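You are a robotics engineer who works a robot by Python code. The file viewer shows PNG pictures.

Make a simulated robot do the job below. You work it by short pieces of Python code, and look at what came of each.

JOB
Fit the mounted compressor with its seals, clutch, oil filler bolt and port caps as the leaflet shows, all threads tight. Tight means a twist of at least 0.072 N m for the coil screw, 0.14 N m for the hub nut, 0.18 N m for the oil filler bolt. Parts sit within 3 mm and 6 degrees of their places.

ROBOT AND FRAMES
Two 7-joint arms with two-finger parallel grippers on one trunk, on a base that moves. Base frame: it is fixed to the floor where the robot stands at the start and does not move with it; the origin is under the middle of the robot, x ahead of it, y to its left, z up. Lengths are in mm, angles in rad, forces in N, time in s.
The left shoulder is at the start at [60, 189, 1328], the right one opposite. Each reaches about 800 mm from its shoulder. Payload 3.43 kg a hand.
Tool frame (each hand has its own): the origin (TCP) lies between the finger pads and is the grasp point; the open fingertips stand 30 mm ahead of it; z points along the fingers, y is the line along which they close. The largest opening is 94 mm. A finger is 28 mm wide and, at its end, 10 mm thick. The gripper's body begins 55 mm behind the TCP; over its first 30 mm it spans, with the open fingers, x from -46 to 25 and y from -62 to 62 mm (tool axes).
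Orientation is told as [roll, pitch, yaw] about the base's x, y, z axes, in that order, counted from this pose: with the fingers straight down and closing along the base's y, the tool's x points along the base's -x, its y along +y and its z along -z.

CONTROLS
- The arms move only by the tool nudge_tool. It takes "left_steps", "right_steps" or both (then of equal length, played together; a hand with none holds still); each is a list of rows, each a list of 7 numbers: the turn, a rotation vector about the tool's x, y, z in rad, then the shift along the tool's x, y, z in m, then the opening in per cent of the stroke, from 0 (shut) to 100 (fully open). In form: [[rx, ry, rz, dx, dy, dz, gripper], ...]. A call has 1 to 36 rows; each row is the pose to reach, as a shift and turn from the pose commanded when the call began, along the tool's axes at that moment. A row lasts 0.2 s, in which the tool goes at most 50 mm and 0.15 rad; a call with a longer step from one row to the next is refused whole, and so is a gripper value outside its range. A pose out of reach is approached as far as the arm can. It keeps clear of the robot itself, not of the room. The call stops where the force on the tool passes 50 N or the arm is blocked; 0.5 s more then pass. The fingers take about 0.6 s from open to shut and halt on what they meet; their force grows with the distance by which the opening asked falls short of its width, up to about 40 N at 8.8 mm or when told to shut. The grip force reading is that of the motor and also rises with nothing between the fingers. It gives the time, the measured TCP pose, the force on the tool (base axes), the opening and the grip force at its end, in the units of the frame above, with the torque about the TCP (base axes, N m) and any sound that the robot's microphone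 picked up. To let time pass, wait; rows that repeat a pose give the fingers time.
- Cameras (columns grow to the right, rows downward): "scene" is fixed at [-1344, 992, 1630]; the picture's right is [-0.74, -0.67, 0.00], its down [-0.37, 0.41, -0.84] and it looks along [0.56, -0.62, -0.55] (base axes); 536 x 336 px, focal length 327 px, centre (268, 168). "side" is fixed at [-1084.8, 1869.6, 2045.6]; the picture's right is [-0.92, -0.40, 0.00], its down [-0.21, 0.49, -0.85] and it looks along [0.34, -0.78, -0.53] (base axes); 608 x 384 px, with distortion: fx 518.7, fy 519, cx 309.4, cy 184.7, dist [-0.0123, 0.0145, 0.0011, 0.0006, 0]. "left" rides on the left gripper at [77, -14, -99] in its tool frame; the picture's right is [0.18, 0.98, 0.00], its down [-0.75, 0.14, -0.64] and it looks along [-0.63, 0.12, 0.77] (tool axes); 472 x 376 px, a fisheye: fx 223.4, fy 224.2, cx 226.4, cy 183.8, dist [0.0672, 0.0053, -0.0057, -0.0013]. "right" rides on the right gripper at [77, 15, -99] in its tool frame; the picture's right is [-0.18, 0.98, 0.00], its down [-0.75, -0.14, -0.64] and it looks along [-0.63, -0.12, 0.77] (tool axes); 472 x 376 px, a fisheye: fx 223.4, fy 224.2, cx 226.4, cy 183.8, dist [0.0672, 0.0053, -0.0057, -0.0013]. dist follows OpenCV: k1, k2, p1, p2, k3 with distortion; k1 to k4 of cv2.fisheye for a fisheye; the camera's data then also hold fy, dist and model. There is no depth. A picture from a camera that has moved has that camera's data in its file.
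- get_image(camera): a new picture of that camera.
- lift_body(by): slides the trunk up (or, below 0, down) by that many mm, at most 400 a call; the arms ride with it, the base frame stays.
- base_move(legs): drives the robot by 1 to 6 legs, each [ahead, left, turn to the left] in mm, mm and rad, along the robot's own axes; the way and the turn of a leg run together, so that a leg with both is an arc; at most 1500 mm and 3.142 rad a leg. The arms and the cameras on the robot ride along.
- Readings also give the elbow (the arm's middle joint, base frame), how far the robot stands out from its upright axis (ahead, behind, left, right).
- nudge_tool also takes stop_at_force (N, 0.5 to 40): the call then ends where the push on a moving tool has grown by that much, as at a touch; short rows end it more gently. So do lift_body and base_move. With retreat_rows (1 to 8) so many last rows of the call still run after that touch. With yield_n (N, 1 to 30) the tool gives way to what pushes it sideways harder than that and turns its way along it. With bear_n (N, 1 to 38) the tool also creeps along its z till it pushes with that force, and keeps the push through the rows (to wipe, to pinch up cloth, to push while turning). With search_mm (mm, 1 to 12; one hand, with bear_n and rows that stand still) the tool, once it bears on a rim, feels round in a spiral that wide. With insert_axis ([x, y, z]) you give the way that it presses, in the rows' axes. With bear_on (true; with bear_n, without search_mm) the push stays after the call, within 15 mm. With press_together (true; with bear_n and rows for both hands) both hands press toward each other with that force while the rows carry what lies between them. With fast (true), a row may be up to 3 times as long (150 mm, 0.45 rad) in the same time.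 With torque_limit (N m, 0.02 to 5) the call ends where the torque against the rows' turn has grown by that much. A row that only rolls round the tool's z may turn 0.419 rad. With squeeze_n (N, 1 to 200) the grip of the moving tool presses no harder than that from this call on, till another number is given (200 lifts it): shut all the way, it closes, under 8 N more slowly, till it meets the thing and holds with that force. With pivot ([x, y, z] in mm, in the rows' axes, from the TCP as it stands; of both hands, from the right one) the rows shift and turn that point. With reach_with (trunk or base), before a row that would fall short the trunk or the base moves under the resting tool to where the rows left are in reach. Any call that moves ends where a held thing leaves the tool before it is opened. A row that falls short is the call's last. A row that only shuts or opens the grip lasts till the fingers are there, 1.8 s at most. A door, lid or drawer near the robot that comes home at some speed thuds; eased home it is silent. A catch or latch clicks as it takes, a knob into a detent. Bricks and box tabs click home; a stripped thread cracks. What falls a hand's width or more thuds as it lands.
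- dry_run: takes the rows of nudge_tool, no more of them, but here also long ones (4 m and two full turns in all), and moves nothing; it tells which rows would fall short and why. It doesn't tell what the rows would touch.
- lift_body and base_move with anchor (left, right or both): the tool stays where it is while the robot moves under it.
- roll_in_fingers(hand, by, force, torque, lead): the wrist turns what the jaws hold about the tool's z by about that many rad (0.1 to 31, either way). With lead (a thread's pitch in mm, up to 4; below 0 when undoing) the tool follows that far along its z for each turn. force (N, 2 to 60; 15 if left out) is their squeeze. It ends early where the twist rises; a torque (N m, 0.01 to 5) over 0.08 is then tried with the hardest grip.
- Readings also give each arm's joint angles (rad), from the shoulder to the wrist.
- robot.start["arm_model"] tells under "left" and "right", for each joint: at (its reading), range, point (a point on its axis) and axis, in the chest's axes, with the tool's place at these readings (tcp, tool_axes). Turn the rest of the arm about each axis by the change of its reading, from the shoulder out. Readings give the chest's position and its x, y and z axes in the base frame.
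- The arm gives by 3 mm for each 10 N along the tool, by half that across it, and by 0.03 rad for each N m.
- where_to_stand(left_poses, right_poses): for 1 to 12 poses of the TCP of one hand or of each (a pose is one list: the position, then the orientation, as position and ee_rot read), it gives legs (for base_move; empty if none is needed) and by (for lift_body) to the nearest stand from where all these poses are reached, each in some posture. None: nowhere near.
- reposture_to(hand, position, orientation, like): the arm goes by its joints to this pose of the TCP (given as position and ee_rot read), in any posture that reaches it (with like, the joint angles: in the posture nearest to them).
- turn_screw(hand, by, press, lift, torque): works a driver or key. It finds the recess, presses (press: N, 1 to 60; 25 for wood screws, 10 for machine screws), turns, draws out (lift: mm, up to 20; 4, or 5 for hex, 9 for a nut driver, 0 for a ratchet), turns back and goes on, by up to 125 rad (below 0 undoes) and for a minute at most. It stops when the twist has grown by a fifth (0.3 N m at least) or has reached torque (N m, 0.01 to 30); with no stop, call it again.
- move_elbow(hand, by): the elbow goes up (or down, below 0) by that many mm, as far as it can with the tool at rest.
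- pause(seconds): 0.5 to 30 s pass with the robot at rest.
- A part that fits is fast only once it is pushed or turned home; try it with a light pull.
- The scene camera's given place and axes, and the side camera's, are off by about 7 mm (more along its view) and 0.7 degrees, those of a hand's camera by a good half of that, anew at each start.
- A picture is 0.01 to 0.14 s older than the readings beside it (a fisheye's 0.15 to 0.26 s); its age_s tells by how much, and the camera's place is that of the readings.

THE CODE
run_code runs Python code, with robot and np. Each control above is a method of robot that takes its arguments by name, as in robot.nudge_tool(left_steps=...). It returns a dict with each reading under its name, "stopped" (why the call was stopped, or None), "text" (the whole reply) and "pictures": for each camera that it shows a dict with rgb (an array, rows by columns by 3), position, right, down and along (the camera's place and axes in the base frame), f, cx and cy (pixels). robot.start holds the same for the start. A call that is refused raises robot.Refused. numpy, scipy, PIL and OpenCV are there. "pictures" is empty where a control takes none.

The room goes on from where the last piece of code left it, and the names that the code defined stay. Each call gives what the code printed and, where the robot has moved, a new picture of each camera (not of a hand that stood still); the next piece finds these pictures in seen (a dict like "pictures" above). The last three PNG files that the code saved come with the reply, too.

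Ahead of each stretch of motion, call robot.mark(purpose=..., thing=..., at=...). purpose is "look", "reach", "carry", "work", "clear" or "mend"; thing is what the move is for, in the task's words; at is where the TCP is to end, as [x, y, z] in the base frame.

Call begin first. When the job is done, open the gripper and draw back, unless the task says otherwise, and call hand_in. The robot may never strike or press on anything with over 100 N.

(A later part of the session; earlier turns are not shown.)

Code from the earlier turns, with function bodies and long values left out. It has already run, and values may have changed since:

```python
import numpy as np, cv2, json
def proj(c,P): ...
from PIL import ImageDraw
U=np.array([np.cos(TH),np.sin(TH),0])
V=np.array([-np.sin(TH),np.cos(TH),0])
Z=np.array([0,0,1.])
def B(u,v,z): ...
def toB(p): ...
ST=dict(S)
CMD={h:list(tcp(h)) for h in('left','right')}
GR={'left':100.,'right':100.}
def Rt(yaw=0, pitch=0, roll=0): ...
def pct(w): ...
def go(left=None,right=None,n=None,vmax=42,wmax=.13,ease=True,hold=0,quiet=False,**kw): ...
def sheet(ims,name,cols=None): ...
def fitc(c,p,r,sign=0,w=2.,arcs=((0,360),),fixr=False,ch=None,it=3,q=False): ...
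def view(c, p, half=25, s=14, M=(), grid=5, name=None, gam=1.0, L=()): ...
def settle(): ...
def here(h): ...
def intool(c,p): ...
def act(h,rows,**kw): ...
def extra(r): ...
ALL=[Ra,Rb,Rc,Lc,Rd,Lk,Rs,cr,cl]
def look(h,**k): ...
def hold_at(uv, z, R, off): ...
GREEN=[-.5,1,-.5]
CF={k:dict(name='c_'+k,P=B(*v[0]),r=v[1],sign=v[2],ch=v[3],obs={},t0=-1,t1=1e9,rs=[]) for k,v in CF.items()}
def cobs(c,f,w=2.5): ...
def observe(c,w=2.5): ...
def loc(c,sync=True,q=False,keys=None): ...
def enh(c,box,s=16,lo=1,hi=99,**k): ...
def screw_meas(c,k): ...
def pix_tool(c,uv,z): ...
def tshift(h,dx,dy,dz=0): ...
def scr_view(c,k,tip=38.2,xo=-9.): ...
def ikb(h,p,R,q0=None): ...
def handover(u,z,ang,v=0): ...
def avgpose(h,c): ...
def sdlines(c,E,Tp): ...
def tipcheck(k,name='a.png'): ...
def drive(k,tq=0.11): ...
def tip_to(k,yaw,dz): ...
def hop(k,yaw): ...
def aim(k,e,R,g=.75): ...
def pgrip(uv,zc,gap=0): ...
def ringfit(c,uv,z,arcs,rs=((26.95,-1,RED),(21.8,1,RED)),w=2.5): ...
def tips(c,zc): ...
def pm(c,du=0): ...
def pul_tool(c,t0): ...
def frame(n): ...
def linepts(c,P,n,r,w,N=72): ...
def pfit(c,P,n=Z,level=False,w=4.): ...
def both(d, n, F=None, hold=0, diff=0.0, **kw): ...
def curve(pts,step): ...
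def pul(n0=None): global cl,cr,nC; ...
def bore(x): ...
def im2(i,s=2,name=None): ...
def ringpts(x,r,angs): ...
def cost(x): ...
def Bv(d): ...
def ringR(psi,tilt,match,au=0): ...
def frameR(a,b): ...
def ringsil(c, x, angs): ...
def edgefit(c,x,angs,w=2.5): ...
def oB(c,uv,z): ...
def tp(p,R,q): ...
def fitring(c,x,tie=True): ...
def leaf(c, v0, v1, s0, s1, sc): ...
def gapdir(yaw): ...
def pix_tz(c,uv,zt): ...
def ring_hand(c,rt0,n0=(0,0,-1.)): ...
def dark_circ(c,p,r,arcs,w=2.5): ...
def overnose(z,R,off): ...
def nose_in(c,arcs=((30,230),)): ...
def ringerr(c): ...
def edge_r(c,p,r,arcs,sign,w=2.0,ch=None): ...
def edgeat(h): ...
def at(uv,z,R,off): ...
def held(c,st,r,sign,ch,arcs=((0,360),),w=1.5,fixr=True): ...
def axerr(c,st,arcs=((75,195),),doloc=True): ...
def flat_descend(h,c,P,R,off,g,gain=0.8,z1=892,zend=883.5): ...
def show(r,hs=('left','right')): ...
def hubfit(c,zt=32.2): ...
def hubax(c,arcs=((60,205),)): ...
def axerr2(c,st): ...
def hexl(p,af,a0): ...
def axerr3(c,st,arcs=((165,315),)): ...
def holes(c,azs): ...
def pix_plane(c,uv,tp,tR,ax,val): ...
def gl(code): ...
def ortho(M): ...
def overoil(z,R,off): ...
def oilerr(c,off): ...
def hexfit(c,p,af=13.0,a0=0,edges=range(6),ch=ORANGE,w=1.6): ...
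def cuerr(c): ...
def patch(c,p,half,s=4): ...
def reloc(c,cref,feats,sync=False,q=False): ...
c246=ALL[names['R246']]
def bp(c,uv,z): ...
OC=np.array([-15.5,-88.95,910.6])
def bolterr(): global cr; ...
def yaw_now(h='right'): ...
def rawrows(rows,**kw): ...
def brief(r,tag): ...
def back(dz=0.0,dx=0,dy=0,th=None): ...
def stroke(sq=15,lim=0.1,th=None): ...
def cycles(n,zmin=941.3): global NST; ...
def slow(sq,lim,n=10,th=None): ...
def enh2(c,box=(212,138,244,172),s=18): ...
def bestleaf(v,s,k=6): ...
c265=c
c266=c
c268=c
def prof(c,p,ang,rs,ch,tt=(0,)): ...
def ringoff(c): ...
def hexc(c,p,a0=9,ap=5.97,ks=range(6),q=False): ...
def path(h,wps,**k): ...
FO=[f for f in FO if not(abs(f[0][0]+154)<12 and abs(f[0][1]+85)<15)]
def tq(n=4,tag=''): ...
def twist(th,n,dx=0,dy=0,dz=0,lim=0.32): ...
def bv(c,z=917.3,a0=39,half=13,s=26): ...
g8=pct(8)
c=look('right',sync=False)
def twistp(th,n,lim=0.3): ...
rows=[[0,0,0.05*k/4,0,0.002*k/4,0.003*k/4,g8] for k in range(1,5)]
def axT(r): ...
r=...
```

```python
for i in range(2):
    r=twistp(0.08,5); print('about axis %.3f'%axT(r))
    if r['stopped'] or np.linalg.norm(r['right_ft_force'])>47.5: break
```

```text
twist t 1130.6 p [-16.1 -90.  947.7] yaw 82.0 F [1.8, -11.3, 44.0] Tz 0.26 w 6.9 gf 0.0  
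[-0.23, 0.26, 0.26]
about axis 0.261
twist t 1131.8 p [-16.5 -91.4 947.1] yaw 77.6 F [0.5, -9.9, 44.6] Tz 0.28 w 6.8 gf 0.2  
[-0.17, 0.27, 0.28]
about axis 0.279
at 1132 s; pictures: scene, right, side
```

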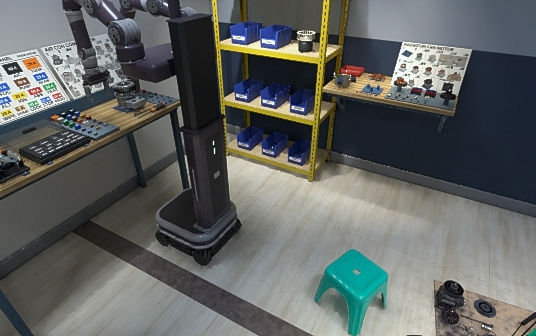

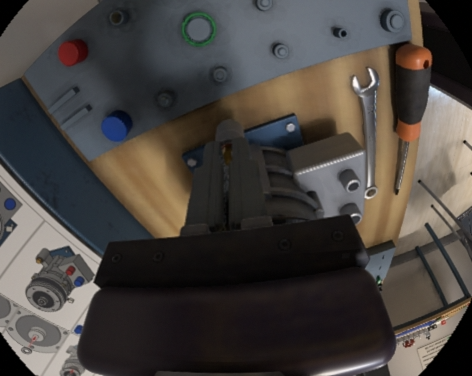

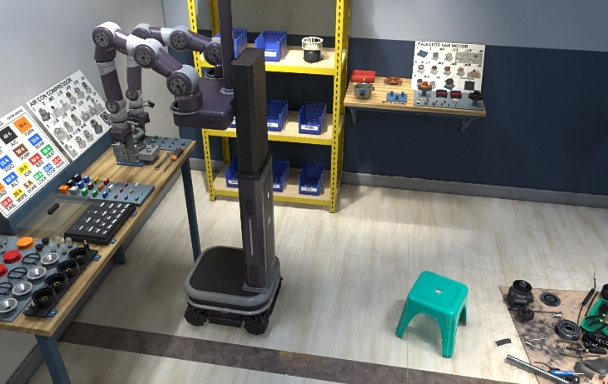

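```python
for k in ('oL','oS','portL','portR','lugF','tabF','psL','psR','d1','d2'): print(k,np.round(toB(CF[k]['P']),1),round(CF[k]['r'],2))
def crop(k,P_,h=22,s=7,tag=''):
    uv=np.ravel(proj(k,P_)); x,y=int(uv[0]),int(uv[1])
    if h<x<472-h and h<y<376-h:
        I=enh2(k,box=(x-h,y-h,x+h,y+h),s=s); ImageDraw.Draw(I).text((4,4),tag,fill=(255,255,0)); return I
ims=[crop(ALL[i],B(-25,-177,866),h=30,s=5,tag=str(i)) for i in (0,1,125,126,142,158,168,179,180,193,194,199,200,221)]
sheet([i for i in ims if i],'a.png',cols=5)
ims=[crop(ALL[i],B(-25,-216.6,866),h=30,s=5,tag=str(i)) for i in (0,1,125,126,142,158,168,179,180,193,194,199,200,221)]
sheet([i for i in ims if i],'b.png',cols=5)
ims=[crop(k,B(-101.9,16.2,918),h=45,s=5,tag=k['name']) for k in (c265,c266,ALL[77],ALL[79],ALL[75],ALL[9],ALL[14],ALL[220])]
sheet([i for i in ims if i],'c.png',cols=3)
```

```text
oL [ -25. -177.  865.] 12.3
oS [ -25.2 -216.6  866.6] 10.87
portL [-101.9   16.2  923.8] 7.25
portR [-101.5  -30.9  923.9] 4.72
lugF [-72.2  -6.7 948.5] 2.45
tabF [-72.3  -6.6 949.5] 7
psL [-69.1  52.5 859.3] 3.93
psR [-68.5 -65.8 860.6] 4.36
d1 [-183.  -137.5  865. ] 6.5
d2 [-186. -175.  873.] 6.5
at 1132 s; pictures: a.png, b.png, c.png
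```

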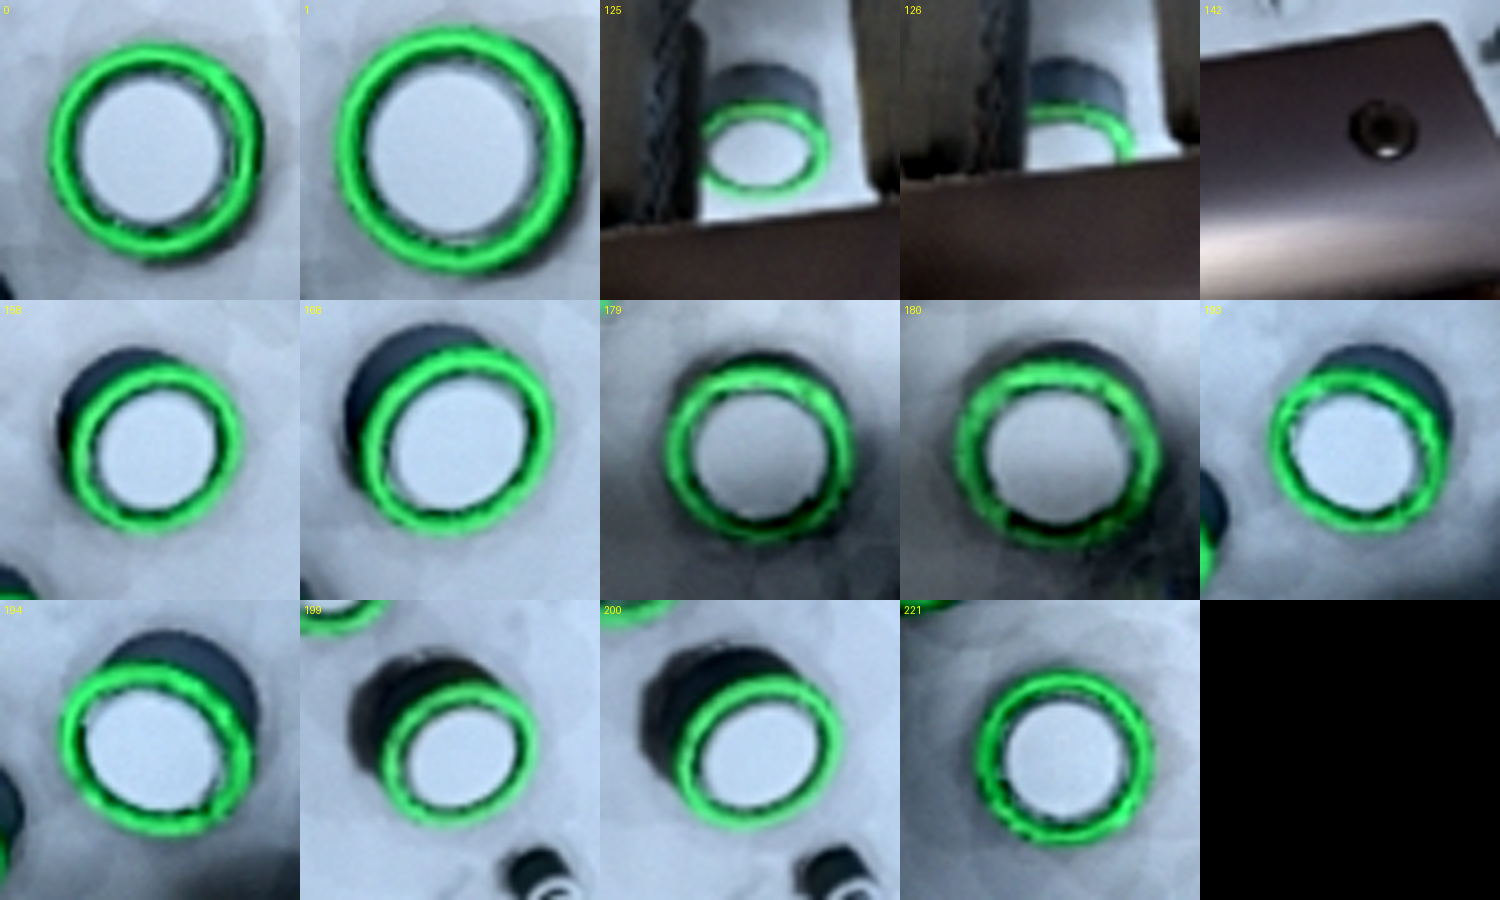

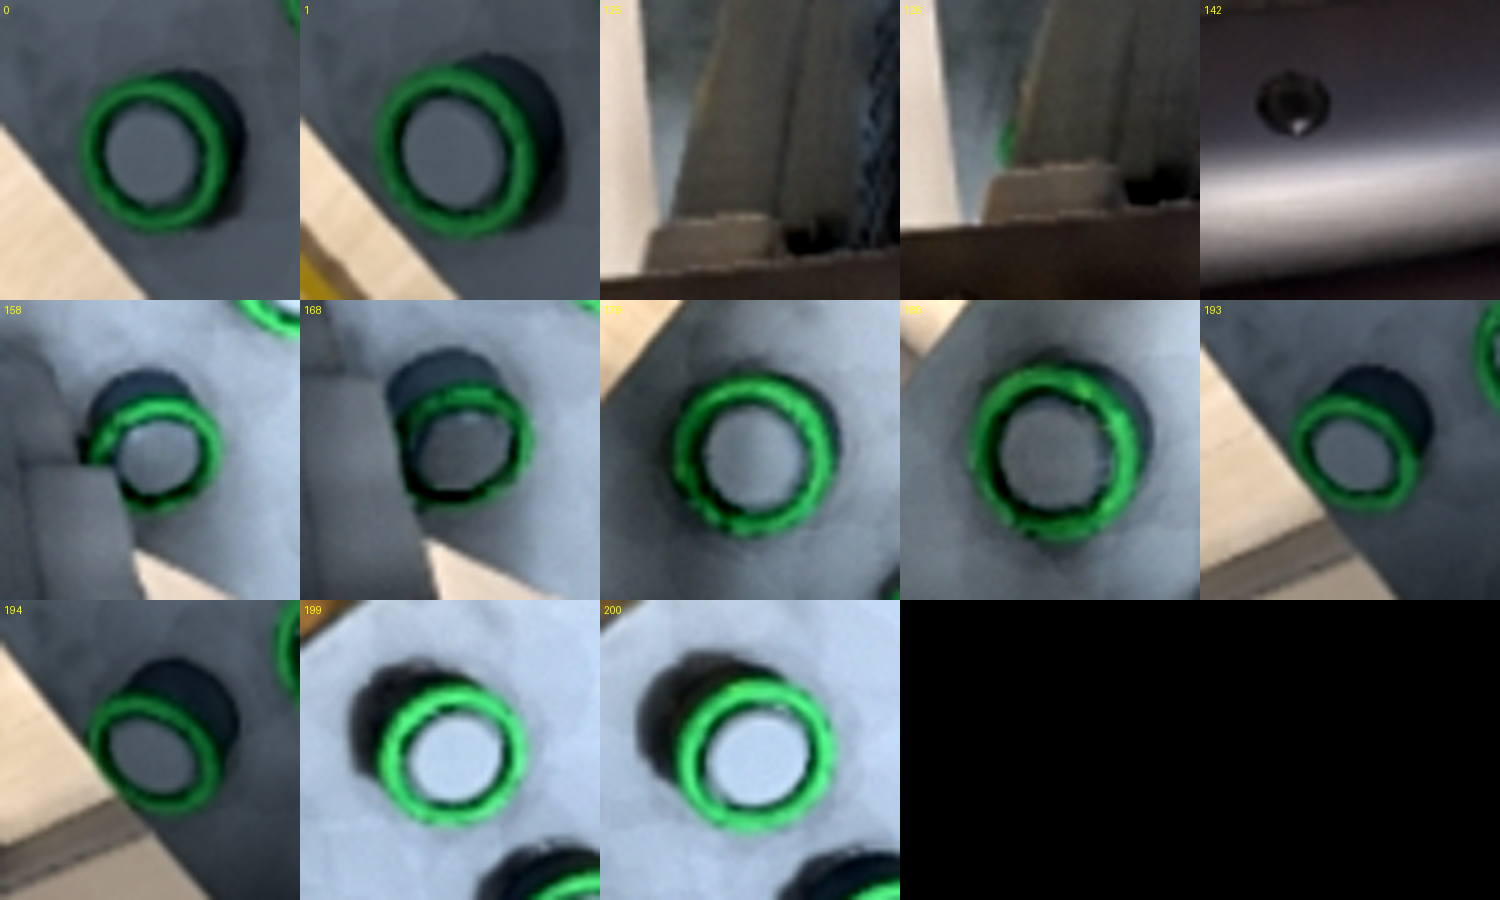

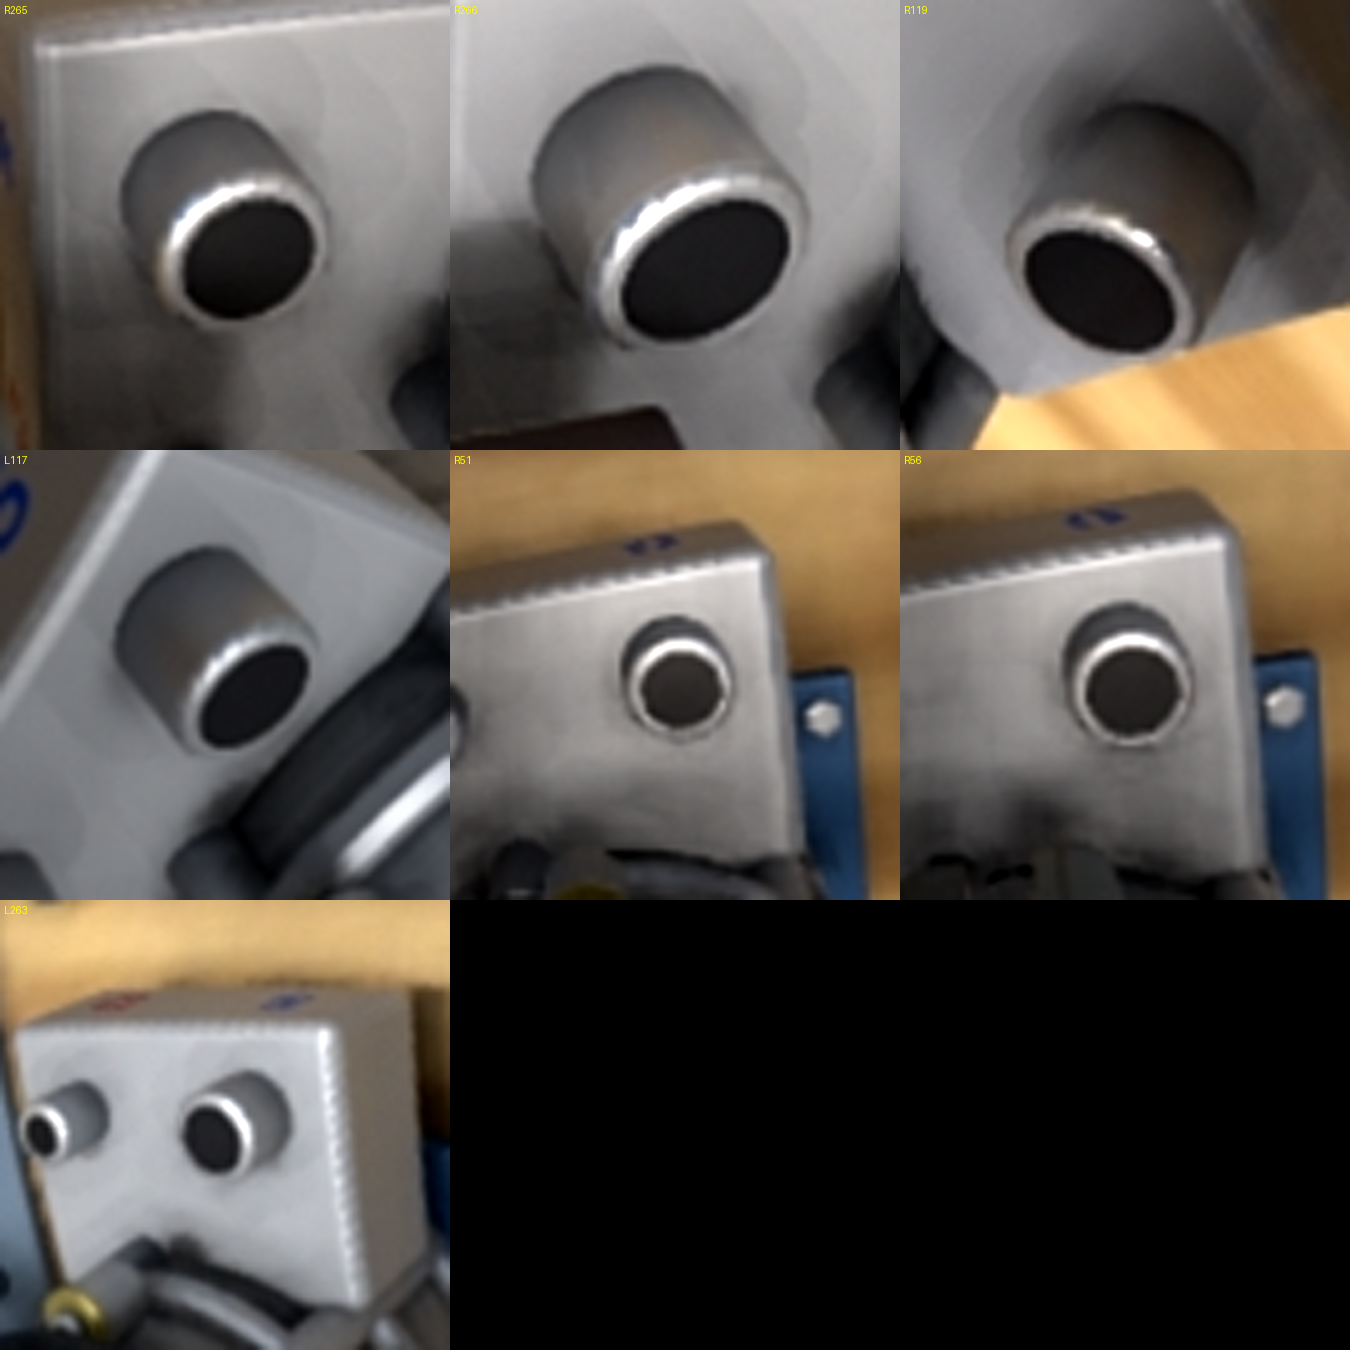

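```python
for k in (c265,c266,c268):
    for z in (905,908,910,912):
        f=fitc(k,(-101.9,16.2,z),9.7,sign=1,arcs=((50,170),),w=3,q=True); print(k['name'],z,np.round(f[0],2),round(f[1],2))
for k in (ALL[9],ALL[14]):
    print(k['name']); fitc(k,(-101.9,16.2,922.5),9.5,sign=0,arcs=((-70,70),),w=1.2)
def ringfit(k,p,r,w=2):
    o=fitc(k,p,r,sign=-1,ch=GREEN,w=w,q=True); i=fitc(k,o[0],r-2.6,sign=1,ch=GREEN,w=1.5,q=True); return o,i
for nm,p0,r0,idx in (('L',(-25,-177),12.5,(0,1,158,168,179,180,193,194,199,200)),('S',(-25.2,-216.6),10.7,(0,1,179,180,193,194,199,200))):
    for z in (865,866.5,868):
        R_=[ringfit(ALL[i],(*p0,z),r0) for i in idx]
        P_=np.array([o[0][:2] for o,i in R_]); print(nm,z,np.round(P_.mean(0),2),'sd',np.round(P_.std(0),2),'ro',np.round([o[1] for o,i in R_],1),'ri',np.round([i[1] for o,i in R_],1))
```

```text
R265 905 [-100.46   13.74  905.  ] 10.37
R265 908 [-101.53   15.55  908.  ] 10.13
R265 910 [-102.28   16.82  910.  ] 9.9
R265 912 [-103.     18.04  912.  ] 9.71
R266 905 [-99.92  13.27 905.  ] 10.36
R266 908 [-101.52   15.61  908.  ] 10.08
R266 910 [-102.7    17.35  910.  ] 9.72
R266 912 [-103.83   19.06  912.  ] 9.39
R268 905 [-99.99  13.17 905.  ] 10.53
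R268 908 [-101.57   15.55  908.  ] 10.13
R268 910 [-102.64   17.08  910.  ] 9.89
R268 912 [-103.71   18.69  912.  ] 9.61
R51
circle [-101.61   15.98  922.5 ] r 7.53 n 28 mad 0.04
R56
circle [-99.67  15.22 922.5 ] r 6.96 n 28 mad 0.16
L 865 [ -25.09 -176.42] sd [0.34 0.75] ro [13.2 13.3 13.4 13.4 13.3 13.4 13.4 13.4 13.3 13.4] ri [10.6 10.5 10.4 10.5 10.5 10.5 10.4 10.4 10.2 10.3]
L 866.5 [ -25.49 -176.41] sd [0.12 0.39] ro [13.1 13.1 13.2 13.2 13.2 13.2 13.3 13.3 13.2 13.2] ri [10.4 10.4 10.3 10.4 10.4 10.3 10.3 10.3 10.1 10.2]
L 868 [ -25.89 -176.4 ] sd [0.45 0.81] ro [13.  13.  13.1 13.1 13.  13.1 13.1 13.1 13.1 13.1] ri [10.3 10.3 10.2 10.2 10.3 10.2 10.2 10.2 10.  10.1]
S 865 [ -24.87 -217.  ] sd [0.31 0.8 ] ro [10.8 10.8 10.7 10.8 11.  10.9 10.7 10.7] ri [7.9 7.9 7.9 8.1 7.8 7.9 7.8 7.9]
S 866.5 [ -25.15 -216.6 ] sd [0.09 0.06] ro [10.7 10.7 10.6 10.7 10.9 10.8 10.6 10.6] ri [7.8 7.8 7.8 8.  7.7 7.8 7.8 7.8]
S 868 [ -25.43 -216.2 ] sd [0.35 0.72] ro [10.6 10.6 10.5 10.5 10.8 10.7 10.5 10.5] ri [7.7 7.7 7.7 7.9 7.6 7.7 7.7 7.7]
at 1132 s; pictures: none, as the robot has not moved
```

```python
OL=np.array([-25.5,-176.4,866.5]); OS=np.array([-25.15,-216.6,866.5])
CMD['right']=[B(-17,-88.4,931.5),Rt(77.6)]; GR['right']=g8
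RO1=Rt(75)
robot.mark(purpose='clear',thing='oil filler bolt',at=list(map(float,B(-17,-90,953))))
r=go(right=[(B(-17,-89,952),Rt(77.6),g8)],n=3,ease=False,quiet=True); brief(r,'lift')
tg=B(OL[0],OL[1],905)
robot.mark(purpose='reach',thing='large O-ring',at=list(map(float,B(OL[0],OL[1],895.3))))
W=[(B(-18,-108,957),Rt(77),pct(12)),(B(-24,-160,932),RO1,pct(30)),(tg,RO1,pct(34))]
r=go(right=W,n=8)
settle(); c=look('right'); im2(-1,2,'a.png')
o,i_=ringfit(c,OL,13.2); print(o,i_, intool(c,o[0]))
o2,_=ringfit(c,OS,10.7); print(o2)
view(c,OL,half=25,s=16,name='b.png',M=[(o[0],o[1])])
```

```text
lift t 1133.2 p [-15.3 -88.7 952.4] yaw 76.9 F [-0.3, 0.7, 0.6] Tz -0.02 w 6.9 gf 0.0  
right meas-target [-0.12  1.09 -0.9 ]
t 1135.8 stopped: None
right B [ -25.62 -175.31  904.1 ] rpy [0.003, -0.001, 1.53] F [0.2, 0.1, 0.2] T [0.01, -0.01, 0.02] w 34.1 gf 0.0
R287 tcp [ -25.68 -177.44  903.24] tilt [ 0.18  0.01 74.36] vs cmd [-0.18 -1.04 -1.76]
(array([ -24.81, -175.66,  866.5 ]), np.float64(13.247379686891845)) (array([ -24.81, -175.48,  866.5 ]), np.float64(10.130445997270206)) [-1.95 -0.47 36.74]
(array([ -24.37, -215.52,  866.5 ]), np.float64(10.735645747690194))
at 1136 s; pictures: scene, right, side, a.png, b.png
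```

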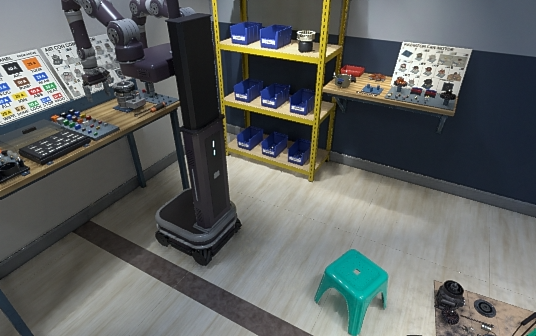

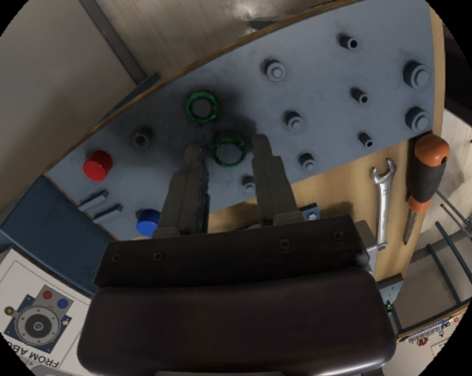

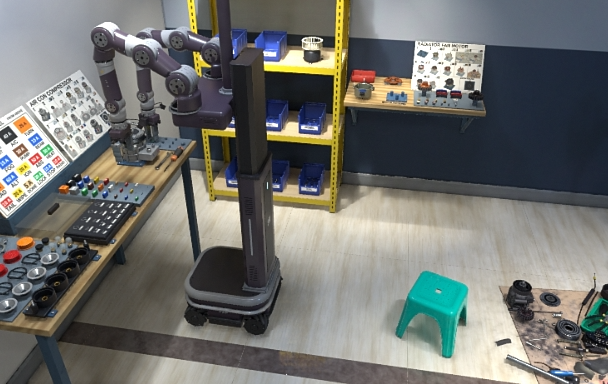

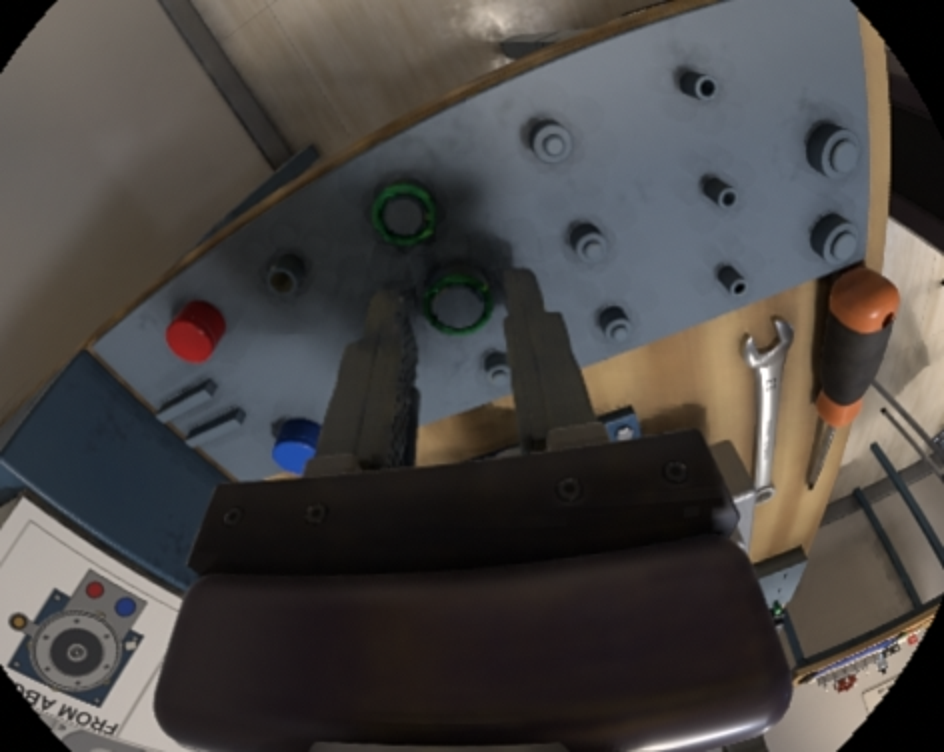

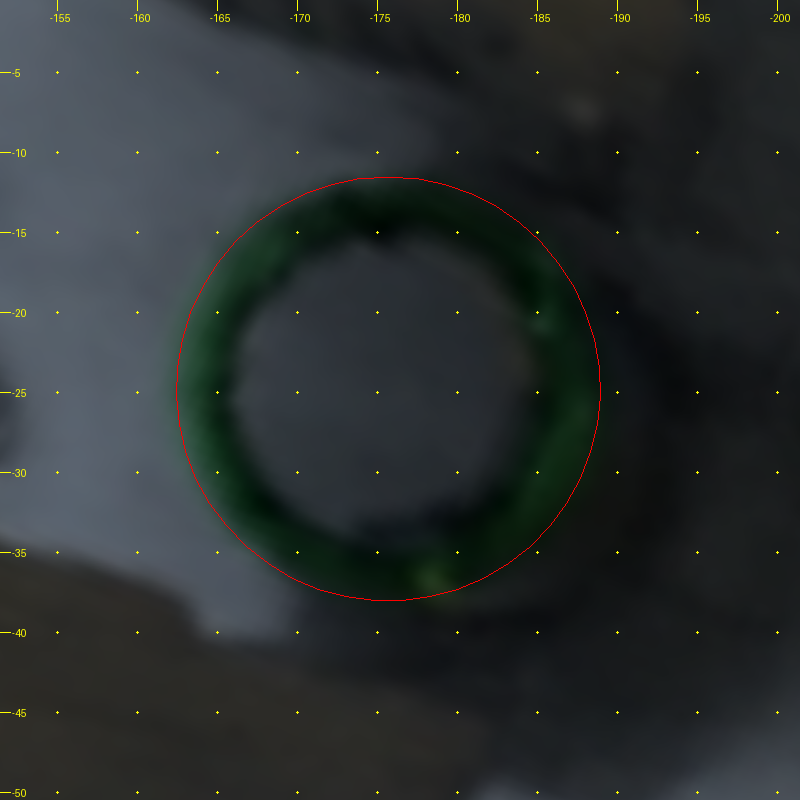

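```python
c287=c
FT=[((-25.15,-216.6,866.5),13),((-77,-137,866),8),((-77,-177,866),8),((-77,-217,866),9),((-140,-137,866),7),((-139,-182,866),7),((-138,-217,866),7),((-183,-137,866),10),((-186,-175,868),10),((80.5,-214,873),13),((27.8,-216.2,866),9)]
for i in (179,180,199,200,221):
    k=dict(c); k['d']=np.array(c['d']).copy()
    try:
        reloc(k,ALL[i],FT); o,_=ringfit(k,OL,13.2); o2,_=ringfit(k,OS,10.7); print('   ',i,np.round(o[0],2),round(o[1],2),np.round(o2[0],2),round(o2[1],2),np.round(intool(k,o[0]),2))
    except Exception as e: print(i,e)
```

```text
reloc 5 d [-0.74 -0.26 -0.16] [-1.2  0.6  1.3] px 0.16 tcp [ -26.45 -177.52  903.08]
    179 [ -25.66 -175.87  866.5 ] 13.22 [ -25.16 -215.67  866.5 ] 10.72 [-1.86 -0.45 36.57]
reloc 5 d [-0.94 -0.23 -0.36] [-1.4  0.2  1. ] px 0.16 tcp [ -26.64 -177.45  902.87]
    180 [ -25.89 -175.93  866.5 ] 13.2 [ -25.4  -215.66  866.5 ] 10.71 [-1.73 -0.43 36.37]
reloc 6 d [ 0.63 -1.28  0.46] [-3.2  6.4  1.2] px 0.18 tcp [ -25.35 -178.83  903.7 ]
    199 [ -24.63 -176.83  866.5 ] 13.27 [ -24.12 -216.81  866.5 ] 10.76 [-2.26 -0.5  37.19]
reloc 6 d [ 0.64 -1.33  0.78] [-7.2  6.9  0.6] px 0.18 tcp [ -25.36 -178.88  904.02]
    200 [ -24.64 -176.88  866.5 ] 13.29 [ -24.08 -216.88  866.5 ] 10.79 [-2.41 -0.52 37.5 ]
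221 need at least one array to concatenate
at 1136 s; pictures: none, as the robot has not moved
```

```python
R_=c['tR']; p=CMD['right'][0]
tg=p+R_@np.array([-1.5,-0.4,7.8])
r=go(right=[(tg,None,pct(31))],n=4,stop_at_force=3)
settle(); c=look('right')
k=dict(c); k['d']=np.array(c['d']).copy(); 
o,_=ringfit(c287,OL,13.2); OLr=o[0].copy()
reloc(c,c287,FT+[((-25.8,-136.5,866),8)][:0],sync=True)
o,_=ringfit(c,OLr,13.2); print(np.round(o[0],2),round(o[1],2),np.round(intool(c,o[0]),2))
view(c,OLr,half=25,s=16,name='b.png',gam=.7,M=[(o[0],o[1])])
```

```text
right meas-target [-1.96  2.01  1.86]
t 1137.6 stopped: None
right B [ -26.87 -174.09  897.3 ] rpy [0.003, -0.005, 1.529] F [-0.1, 0.0, 0.5] T [0.01, -0.02, 0.01] w 30.9 gf 0.0
R288 tcp [ -27.01 -176.02  896.79] tilt [-0.   -0.22 74.32] vs cmd [-2.1   0.07  1.36]
reloc 11 d [ 1.18  1.03 -0.93] [-0.1  1.2  0.4] px 0.07 tcp [ -25.63 -175.29  895.86]
[ -24.76 -175.53  866.5 ] 13.19 [ 0.11 -0.93 29.36]
at 1138 s; pictures: scene, right, side, b.png
```

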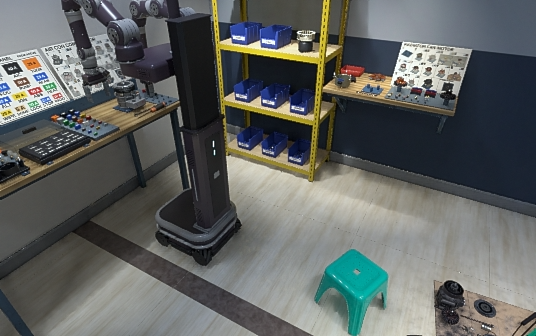

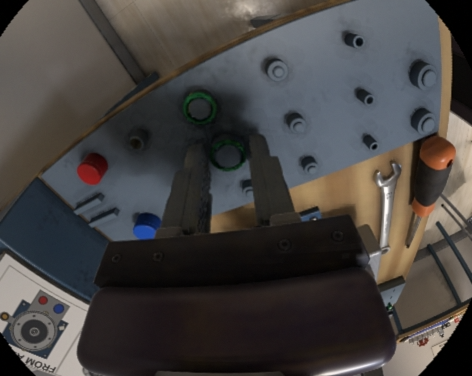

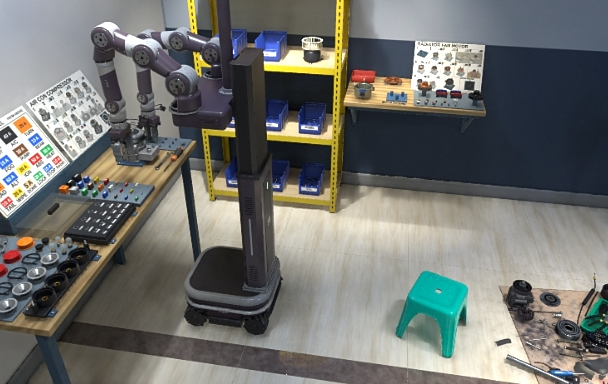

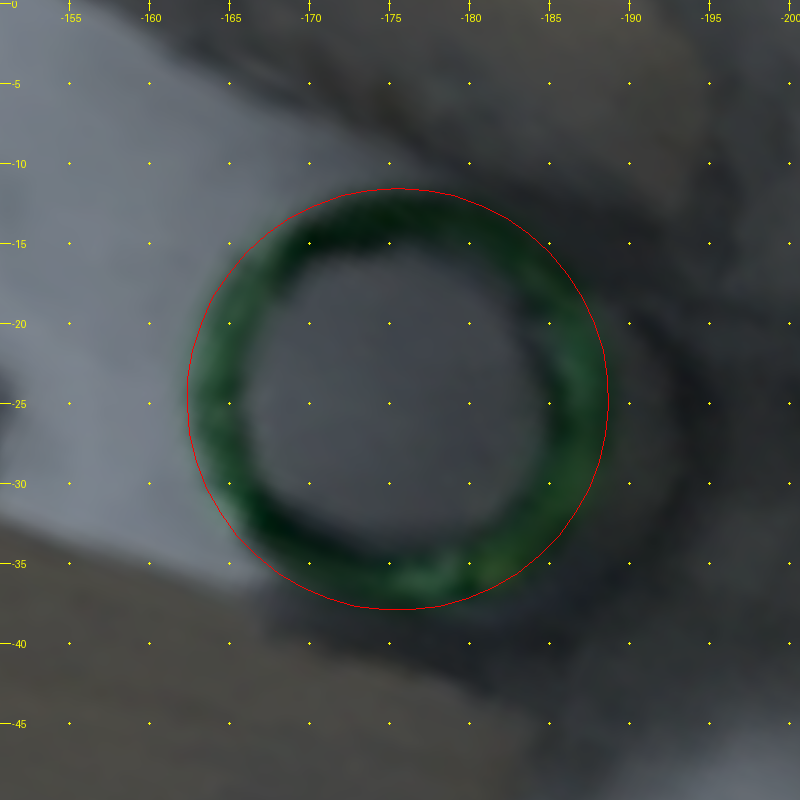

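```python
R_=c['tR']; p=CMD['right'][0]
r=go(right=[(p+R_@np.array([0,-0.7,1.0]),None,None)],n=2)
settle(); c=look('right'); reloc(c,c287,FT,sync=True)
o,_=ringfit(c,OLr,13.2); print(np.round(o[0],2),round(o[1],2),np.round(intool(c,o[0]),2))
```

```text
right meas-target [-0.98  2.84 -0.19]
t 1139.3 stopped: None
right B [ -27.32 -173.37  895.6 ] rpy [0.003, -0.005, 1.529] F [-0.7, -0.9, 0.4] T [-0.02, 0.01, 0.0] w 30.9 gf 0.1
R289 tcp [ -26.5  -176.05  896.29] tilt [-0.   -0.21 74.32] vs cmd [-0.17  0.16  0.49]
reloc 11 d [ 1.09  1.01 -0.94] [-0.3  1.3  0.7] px 0.08 tcp [ -25.21 -175.32  895.35]
[ -24.8  -175.57  866.5 ] 13.13 [ 0.23 -0.49 28.85]
at 1140 s; pictures: scene, side
```

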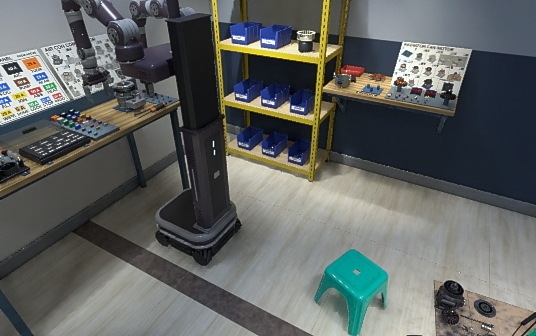

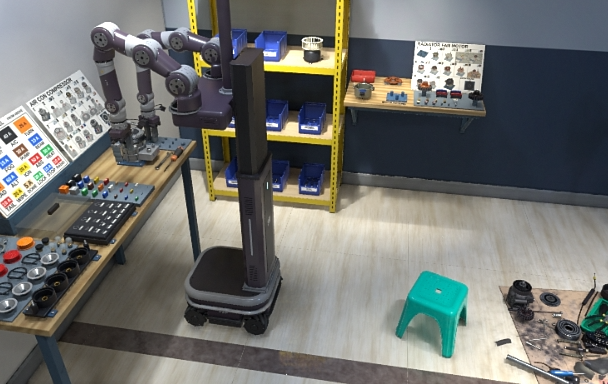

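```python
rows=[[0,0,0,0,-0.0003,0.0006,pct(31)]]+[[0,0,0,0,-0.0003,0.0006,0]]*2
r=rawrows(rows,squeeze_n=7.5); brief(r,'close')
settle(); c=look('right'); reloc(c,c287,FT,sync=True)
o,_=ringfit(c,OLr,13.2); print(np.round(o[0],2),round(o[1],2),np.round(intool(c,o[0]),2), ST['right_grip_width'],ST['right_grip_force'])
view(c,OLr,half=25,s=16,name='b.png',gam=.7,M=[(o[0],o[1])])
```

```text
close t 1140.8 p [ -26.1 -174.6  895.3] yaw 74.4 F [0.0, 0.3, 0.5] Tz -0.01 w 24.2 gf 8.1  
R290 tcp [ -25.15 -175.41  895.04] tilt [-0.04  0.12 74.37] vs cmd [ 0.92 -0.83 -0.26]
reloc 11 d [0.17 0.59 0.02] [ 0.3 -0.4  0.1] px 0.10 tcp [ -24.84 -174.88  895.06]
[ -24.47 -175.42  866.5 ] 13.13 [ 0.37 -0.47 28.57] 24.2 7.9
at 1141 s; pictures: scene, right, side, b.png
```

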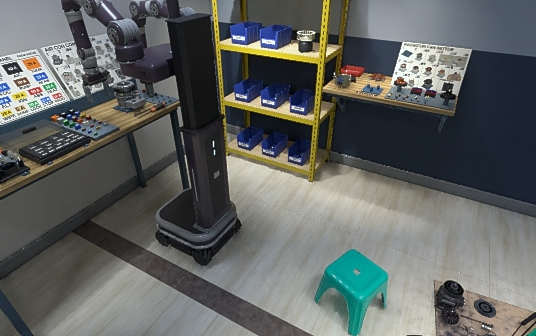

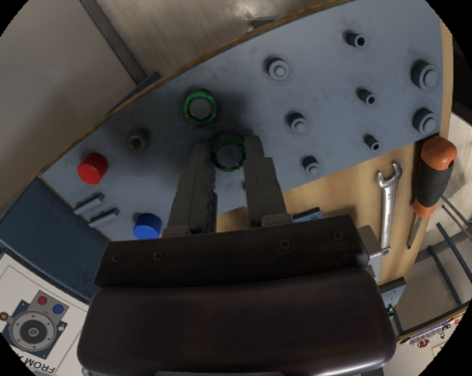

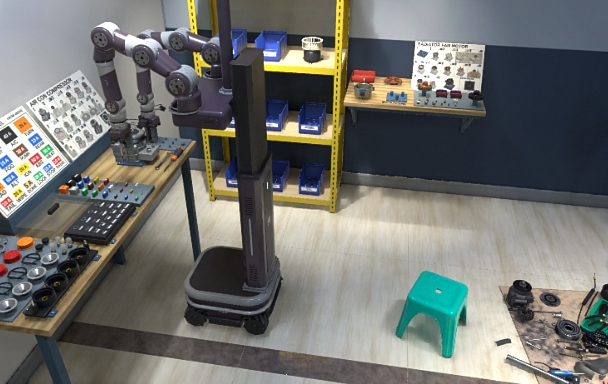

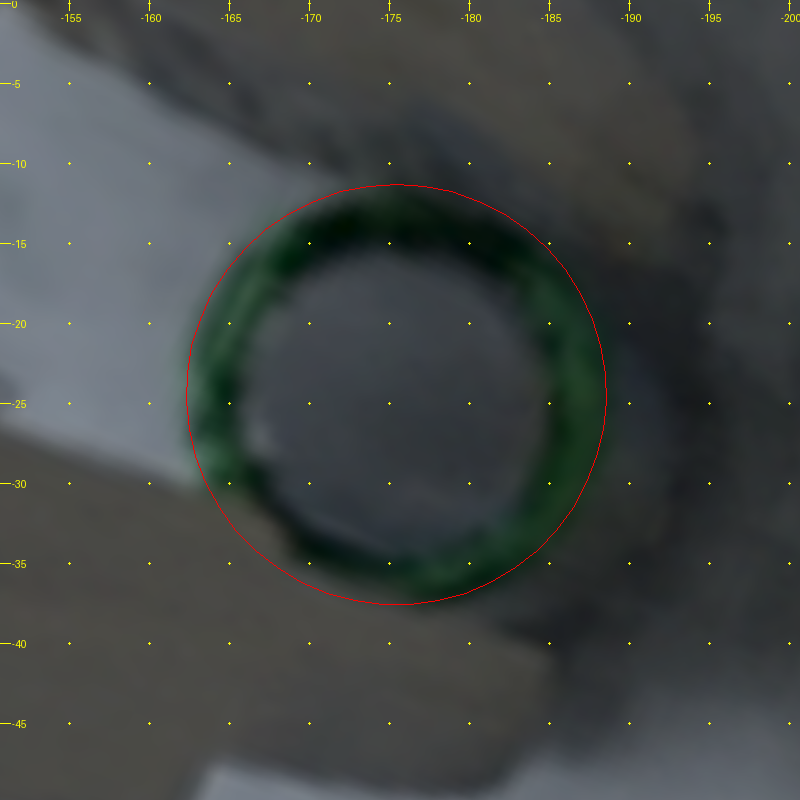

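```python
robot.mark(purpose='carry',thing='large O-ring',at=list(map(float,B(-101.9,16.2,939))))
p=CMD['right'][0]
r=go(right=[(p+Z*12,None,0)],n=4)
c=look('right',sync=False)
OT=np.array([0.37,-0.3,28.6])
print(held(c,OT,13.1,-1,GREEN,fixr=False),ST['right_grip_width'],ST['right_grip_force'])
pr=toB(c['tp']+c['tR']@OT)
view(c,pr,half=25,s=16,name='b.png',gam=.7,M=[(pr,13.1)])
```

```text
right meas-target [-1.54 -0.06  0.46]
t 1142.5 stopped: None
right B [ -26.68 -175.47  907.5 ] rpy [-0.003, 0.0, 1.528] F [0.7, -0.1, -0.2] T [0.02, 0.03, -0.02] w 24.2 gf 7.6
R291 tcp [ -24.96 -176.44  907.16] tilt [-0.08  0.05 74.41] vs cmd [ 0.19 -1.03  0.11]
circle [ -25.01 -177.01  878.56] r 13.42 n 72 mad 0.21
[ 0.54 -0.06 28.6 ] 24.2 7.6
at 1143 s; pictures: scene, right, side, b.png
```

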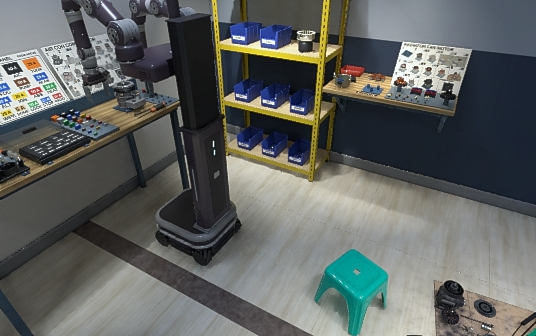

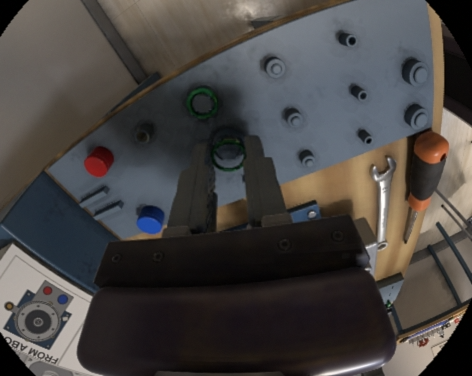

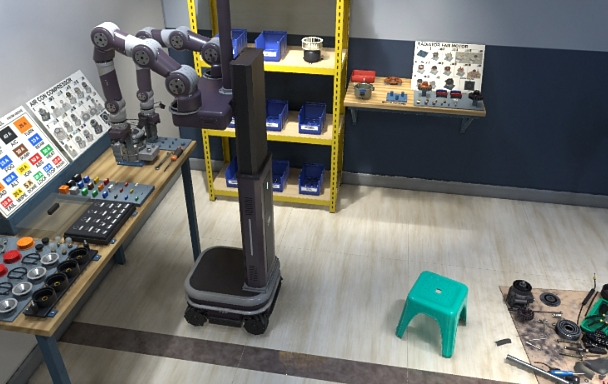

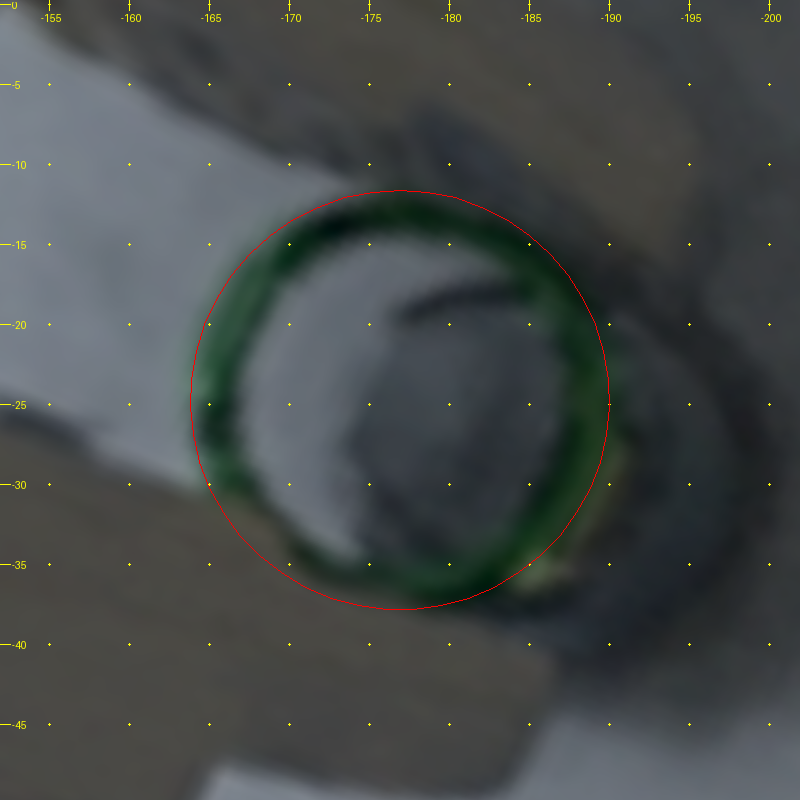

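```python
CF.pop('oL',None)
OT=np.array([0.5,-0.1,28.6]); PL=np.array([-101.9,16.2,923.9]); PR=np.array([-101.5,-30.9,923.9]); RP=Rt(0)
tg=at(PL,959,RP,OT[:2])
W=[(B(-50,-165,935),Rt(62),0),(B(-105,-110,962),Rt(30),0),(B(-120,-35,970),Rt(6),0),(tg+Z*5-U*4-V*6,RP,0),(tg,RP,0)]
r=go(right=W,n=16)
settle(); c=look('right'); loc(c); im2(-1,2,'a.png')
pr=toB(c['tp']+c['tR']@OT)
print(held(c,OT,13.1,-1,GREEN,fixr=False),ST['right_grip_width'],ST['right_grip_force'])
view(c,PL,half=22,s=20,name='b.png',gam=.7,M=[(pr,13.1),(PL,7.25)])
```

```text
right meas-target [2.44 0.21 1.9 ]
t 1146.7 stopped: None
right B [-98.96  16.51 960.9 ] rpy [-0.002, -0.001, 0.23] F [0.8, -0.1, -0.1] T [0.01, 0.01, -0.01] w 24.2 gf 8.2
R292 tcp [-99.02  16.3  959.3 ] tilt [-0.06  0.01 -0.02] vs cmd [2.38 0.   0.3 ]
loc: too few []
circle [-99.51  16.33 930.7 ] r 13.18 n 72 mad 0.13
[ 0.48  0.06 28.6 ] 24.2 8.1
at 1147 s; pictures: scene, right, side, a.png, b.png
```

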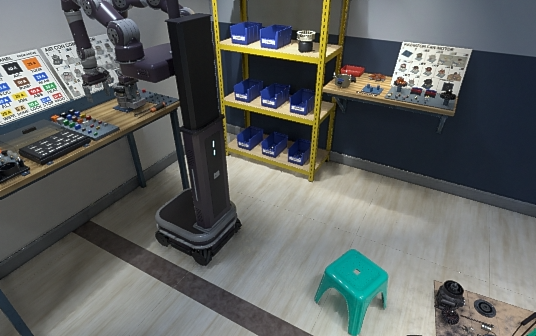

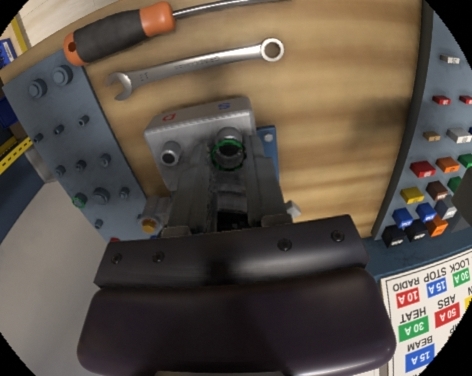

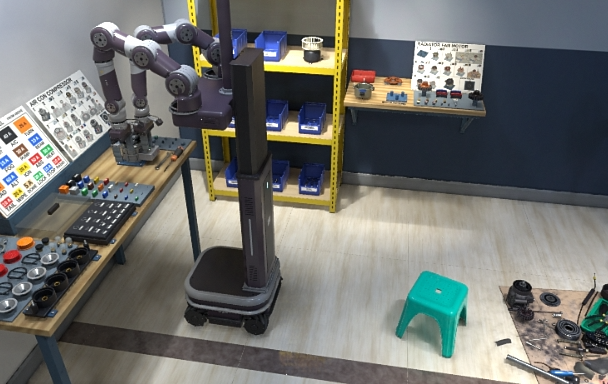

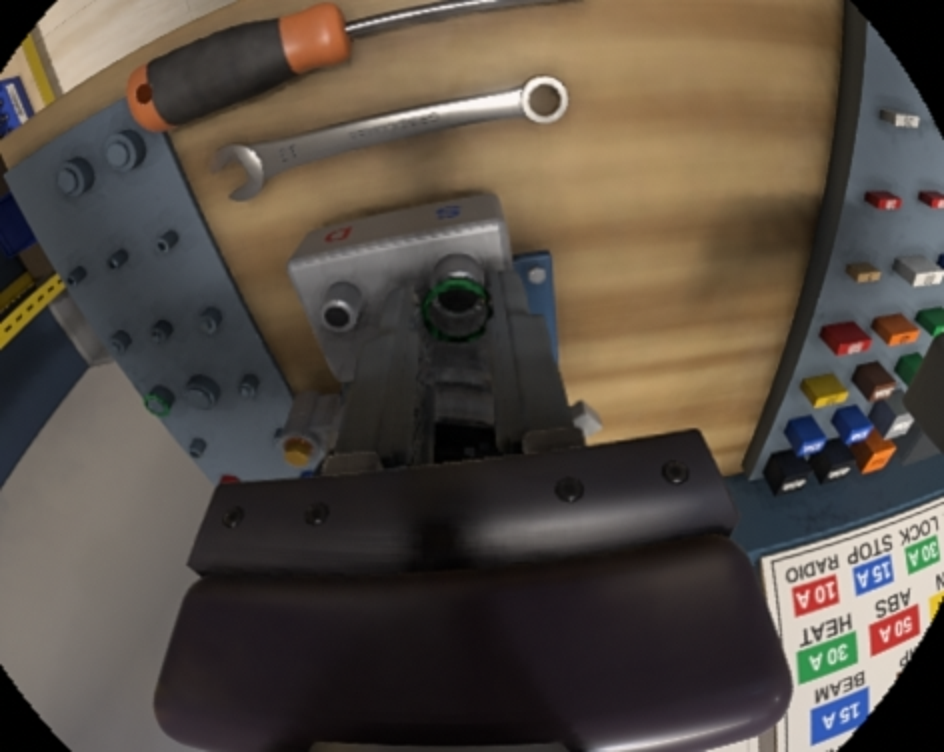

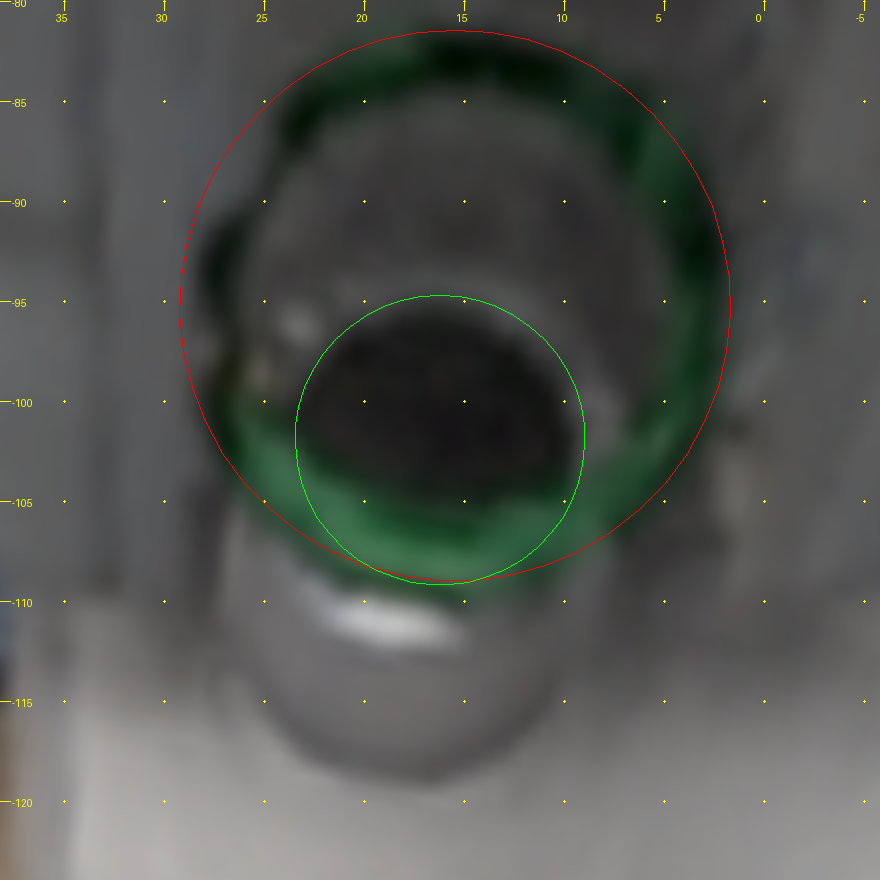

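```python
c292=c
def portest(c,q=False):
    a=fitc(c,PL,7.25,sign=1,arcs=((-80,80),),fixr=True,w=1.8,q=q)[0]
    b=fitc(c,(PL[0],PL[1],908.8),10.03,sign=1,arcs=((130,235),),fixr=True,w=1.8,q=q)[0]
    d=fitc(c,PR,4.72,sign=1,fixr=True,w=1.8,q=q)[0]
    return a,b,d
a,b,d=portest(c)
print(a[:2]-PL[:2],b[:2]-PL[:2],d[:2]-PR[:2])
fitc(c,(-155.3,64.5,857.7),10.3,sign=-1)
```

```text
circle [-102.44   16.62  923.9 ] r 7.25 n 32 mad 0.10
circle [-102.2    16.66  908.8 ] r 10.03 n 21 mad 0.09
circle [-102.22  -29.98  923.9 ] r 4.72 n 72 mad 0.10
[-0.54  0.42] [-0.3   0.46] [-0.72  0.92]
circle [-155.35   64.72  857.7 ] r 10.12 n 72 mad 0.09
at 1147 s; pictures: none, as the robot has not moved
```

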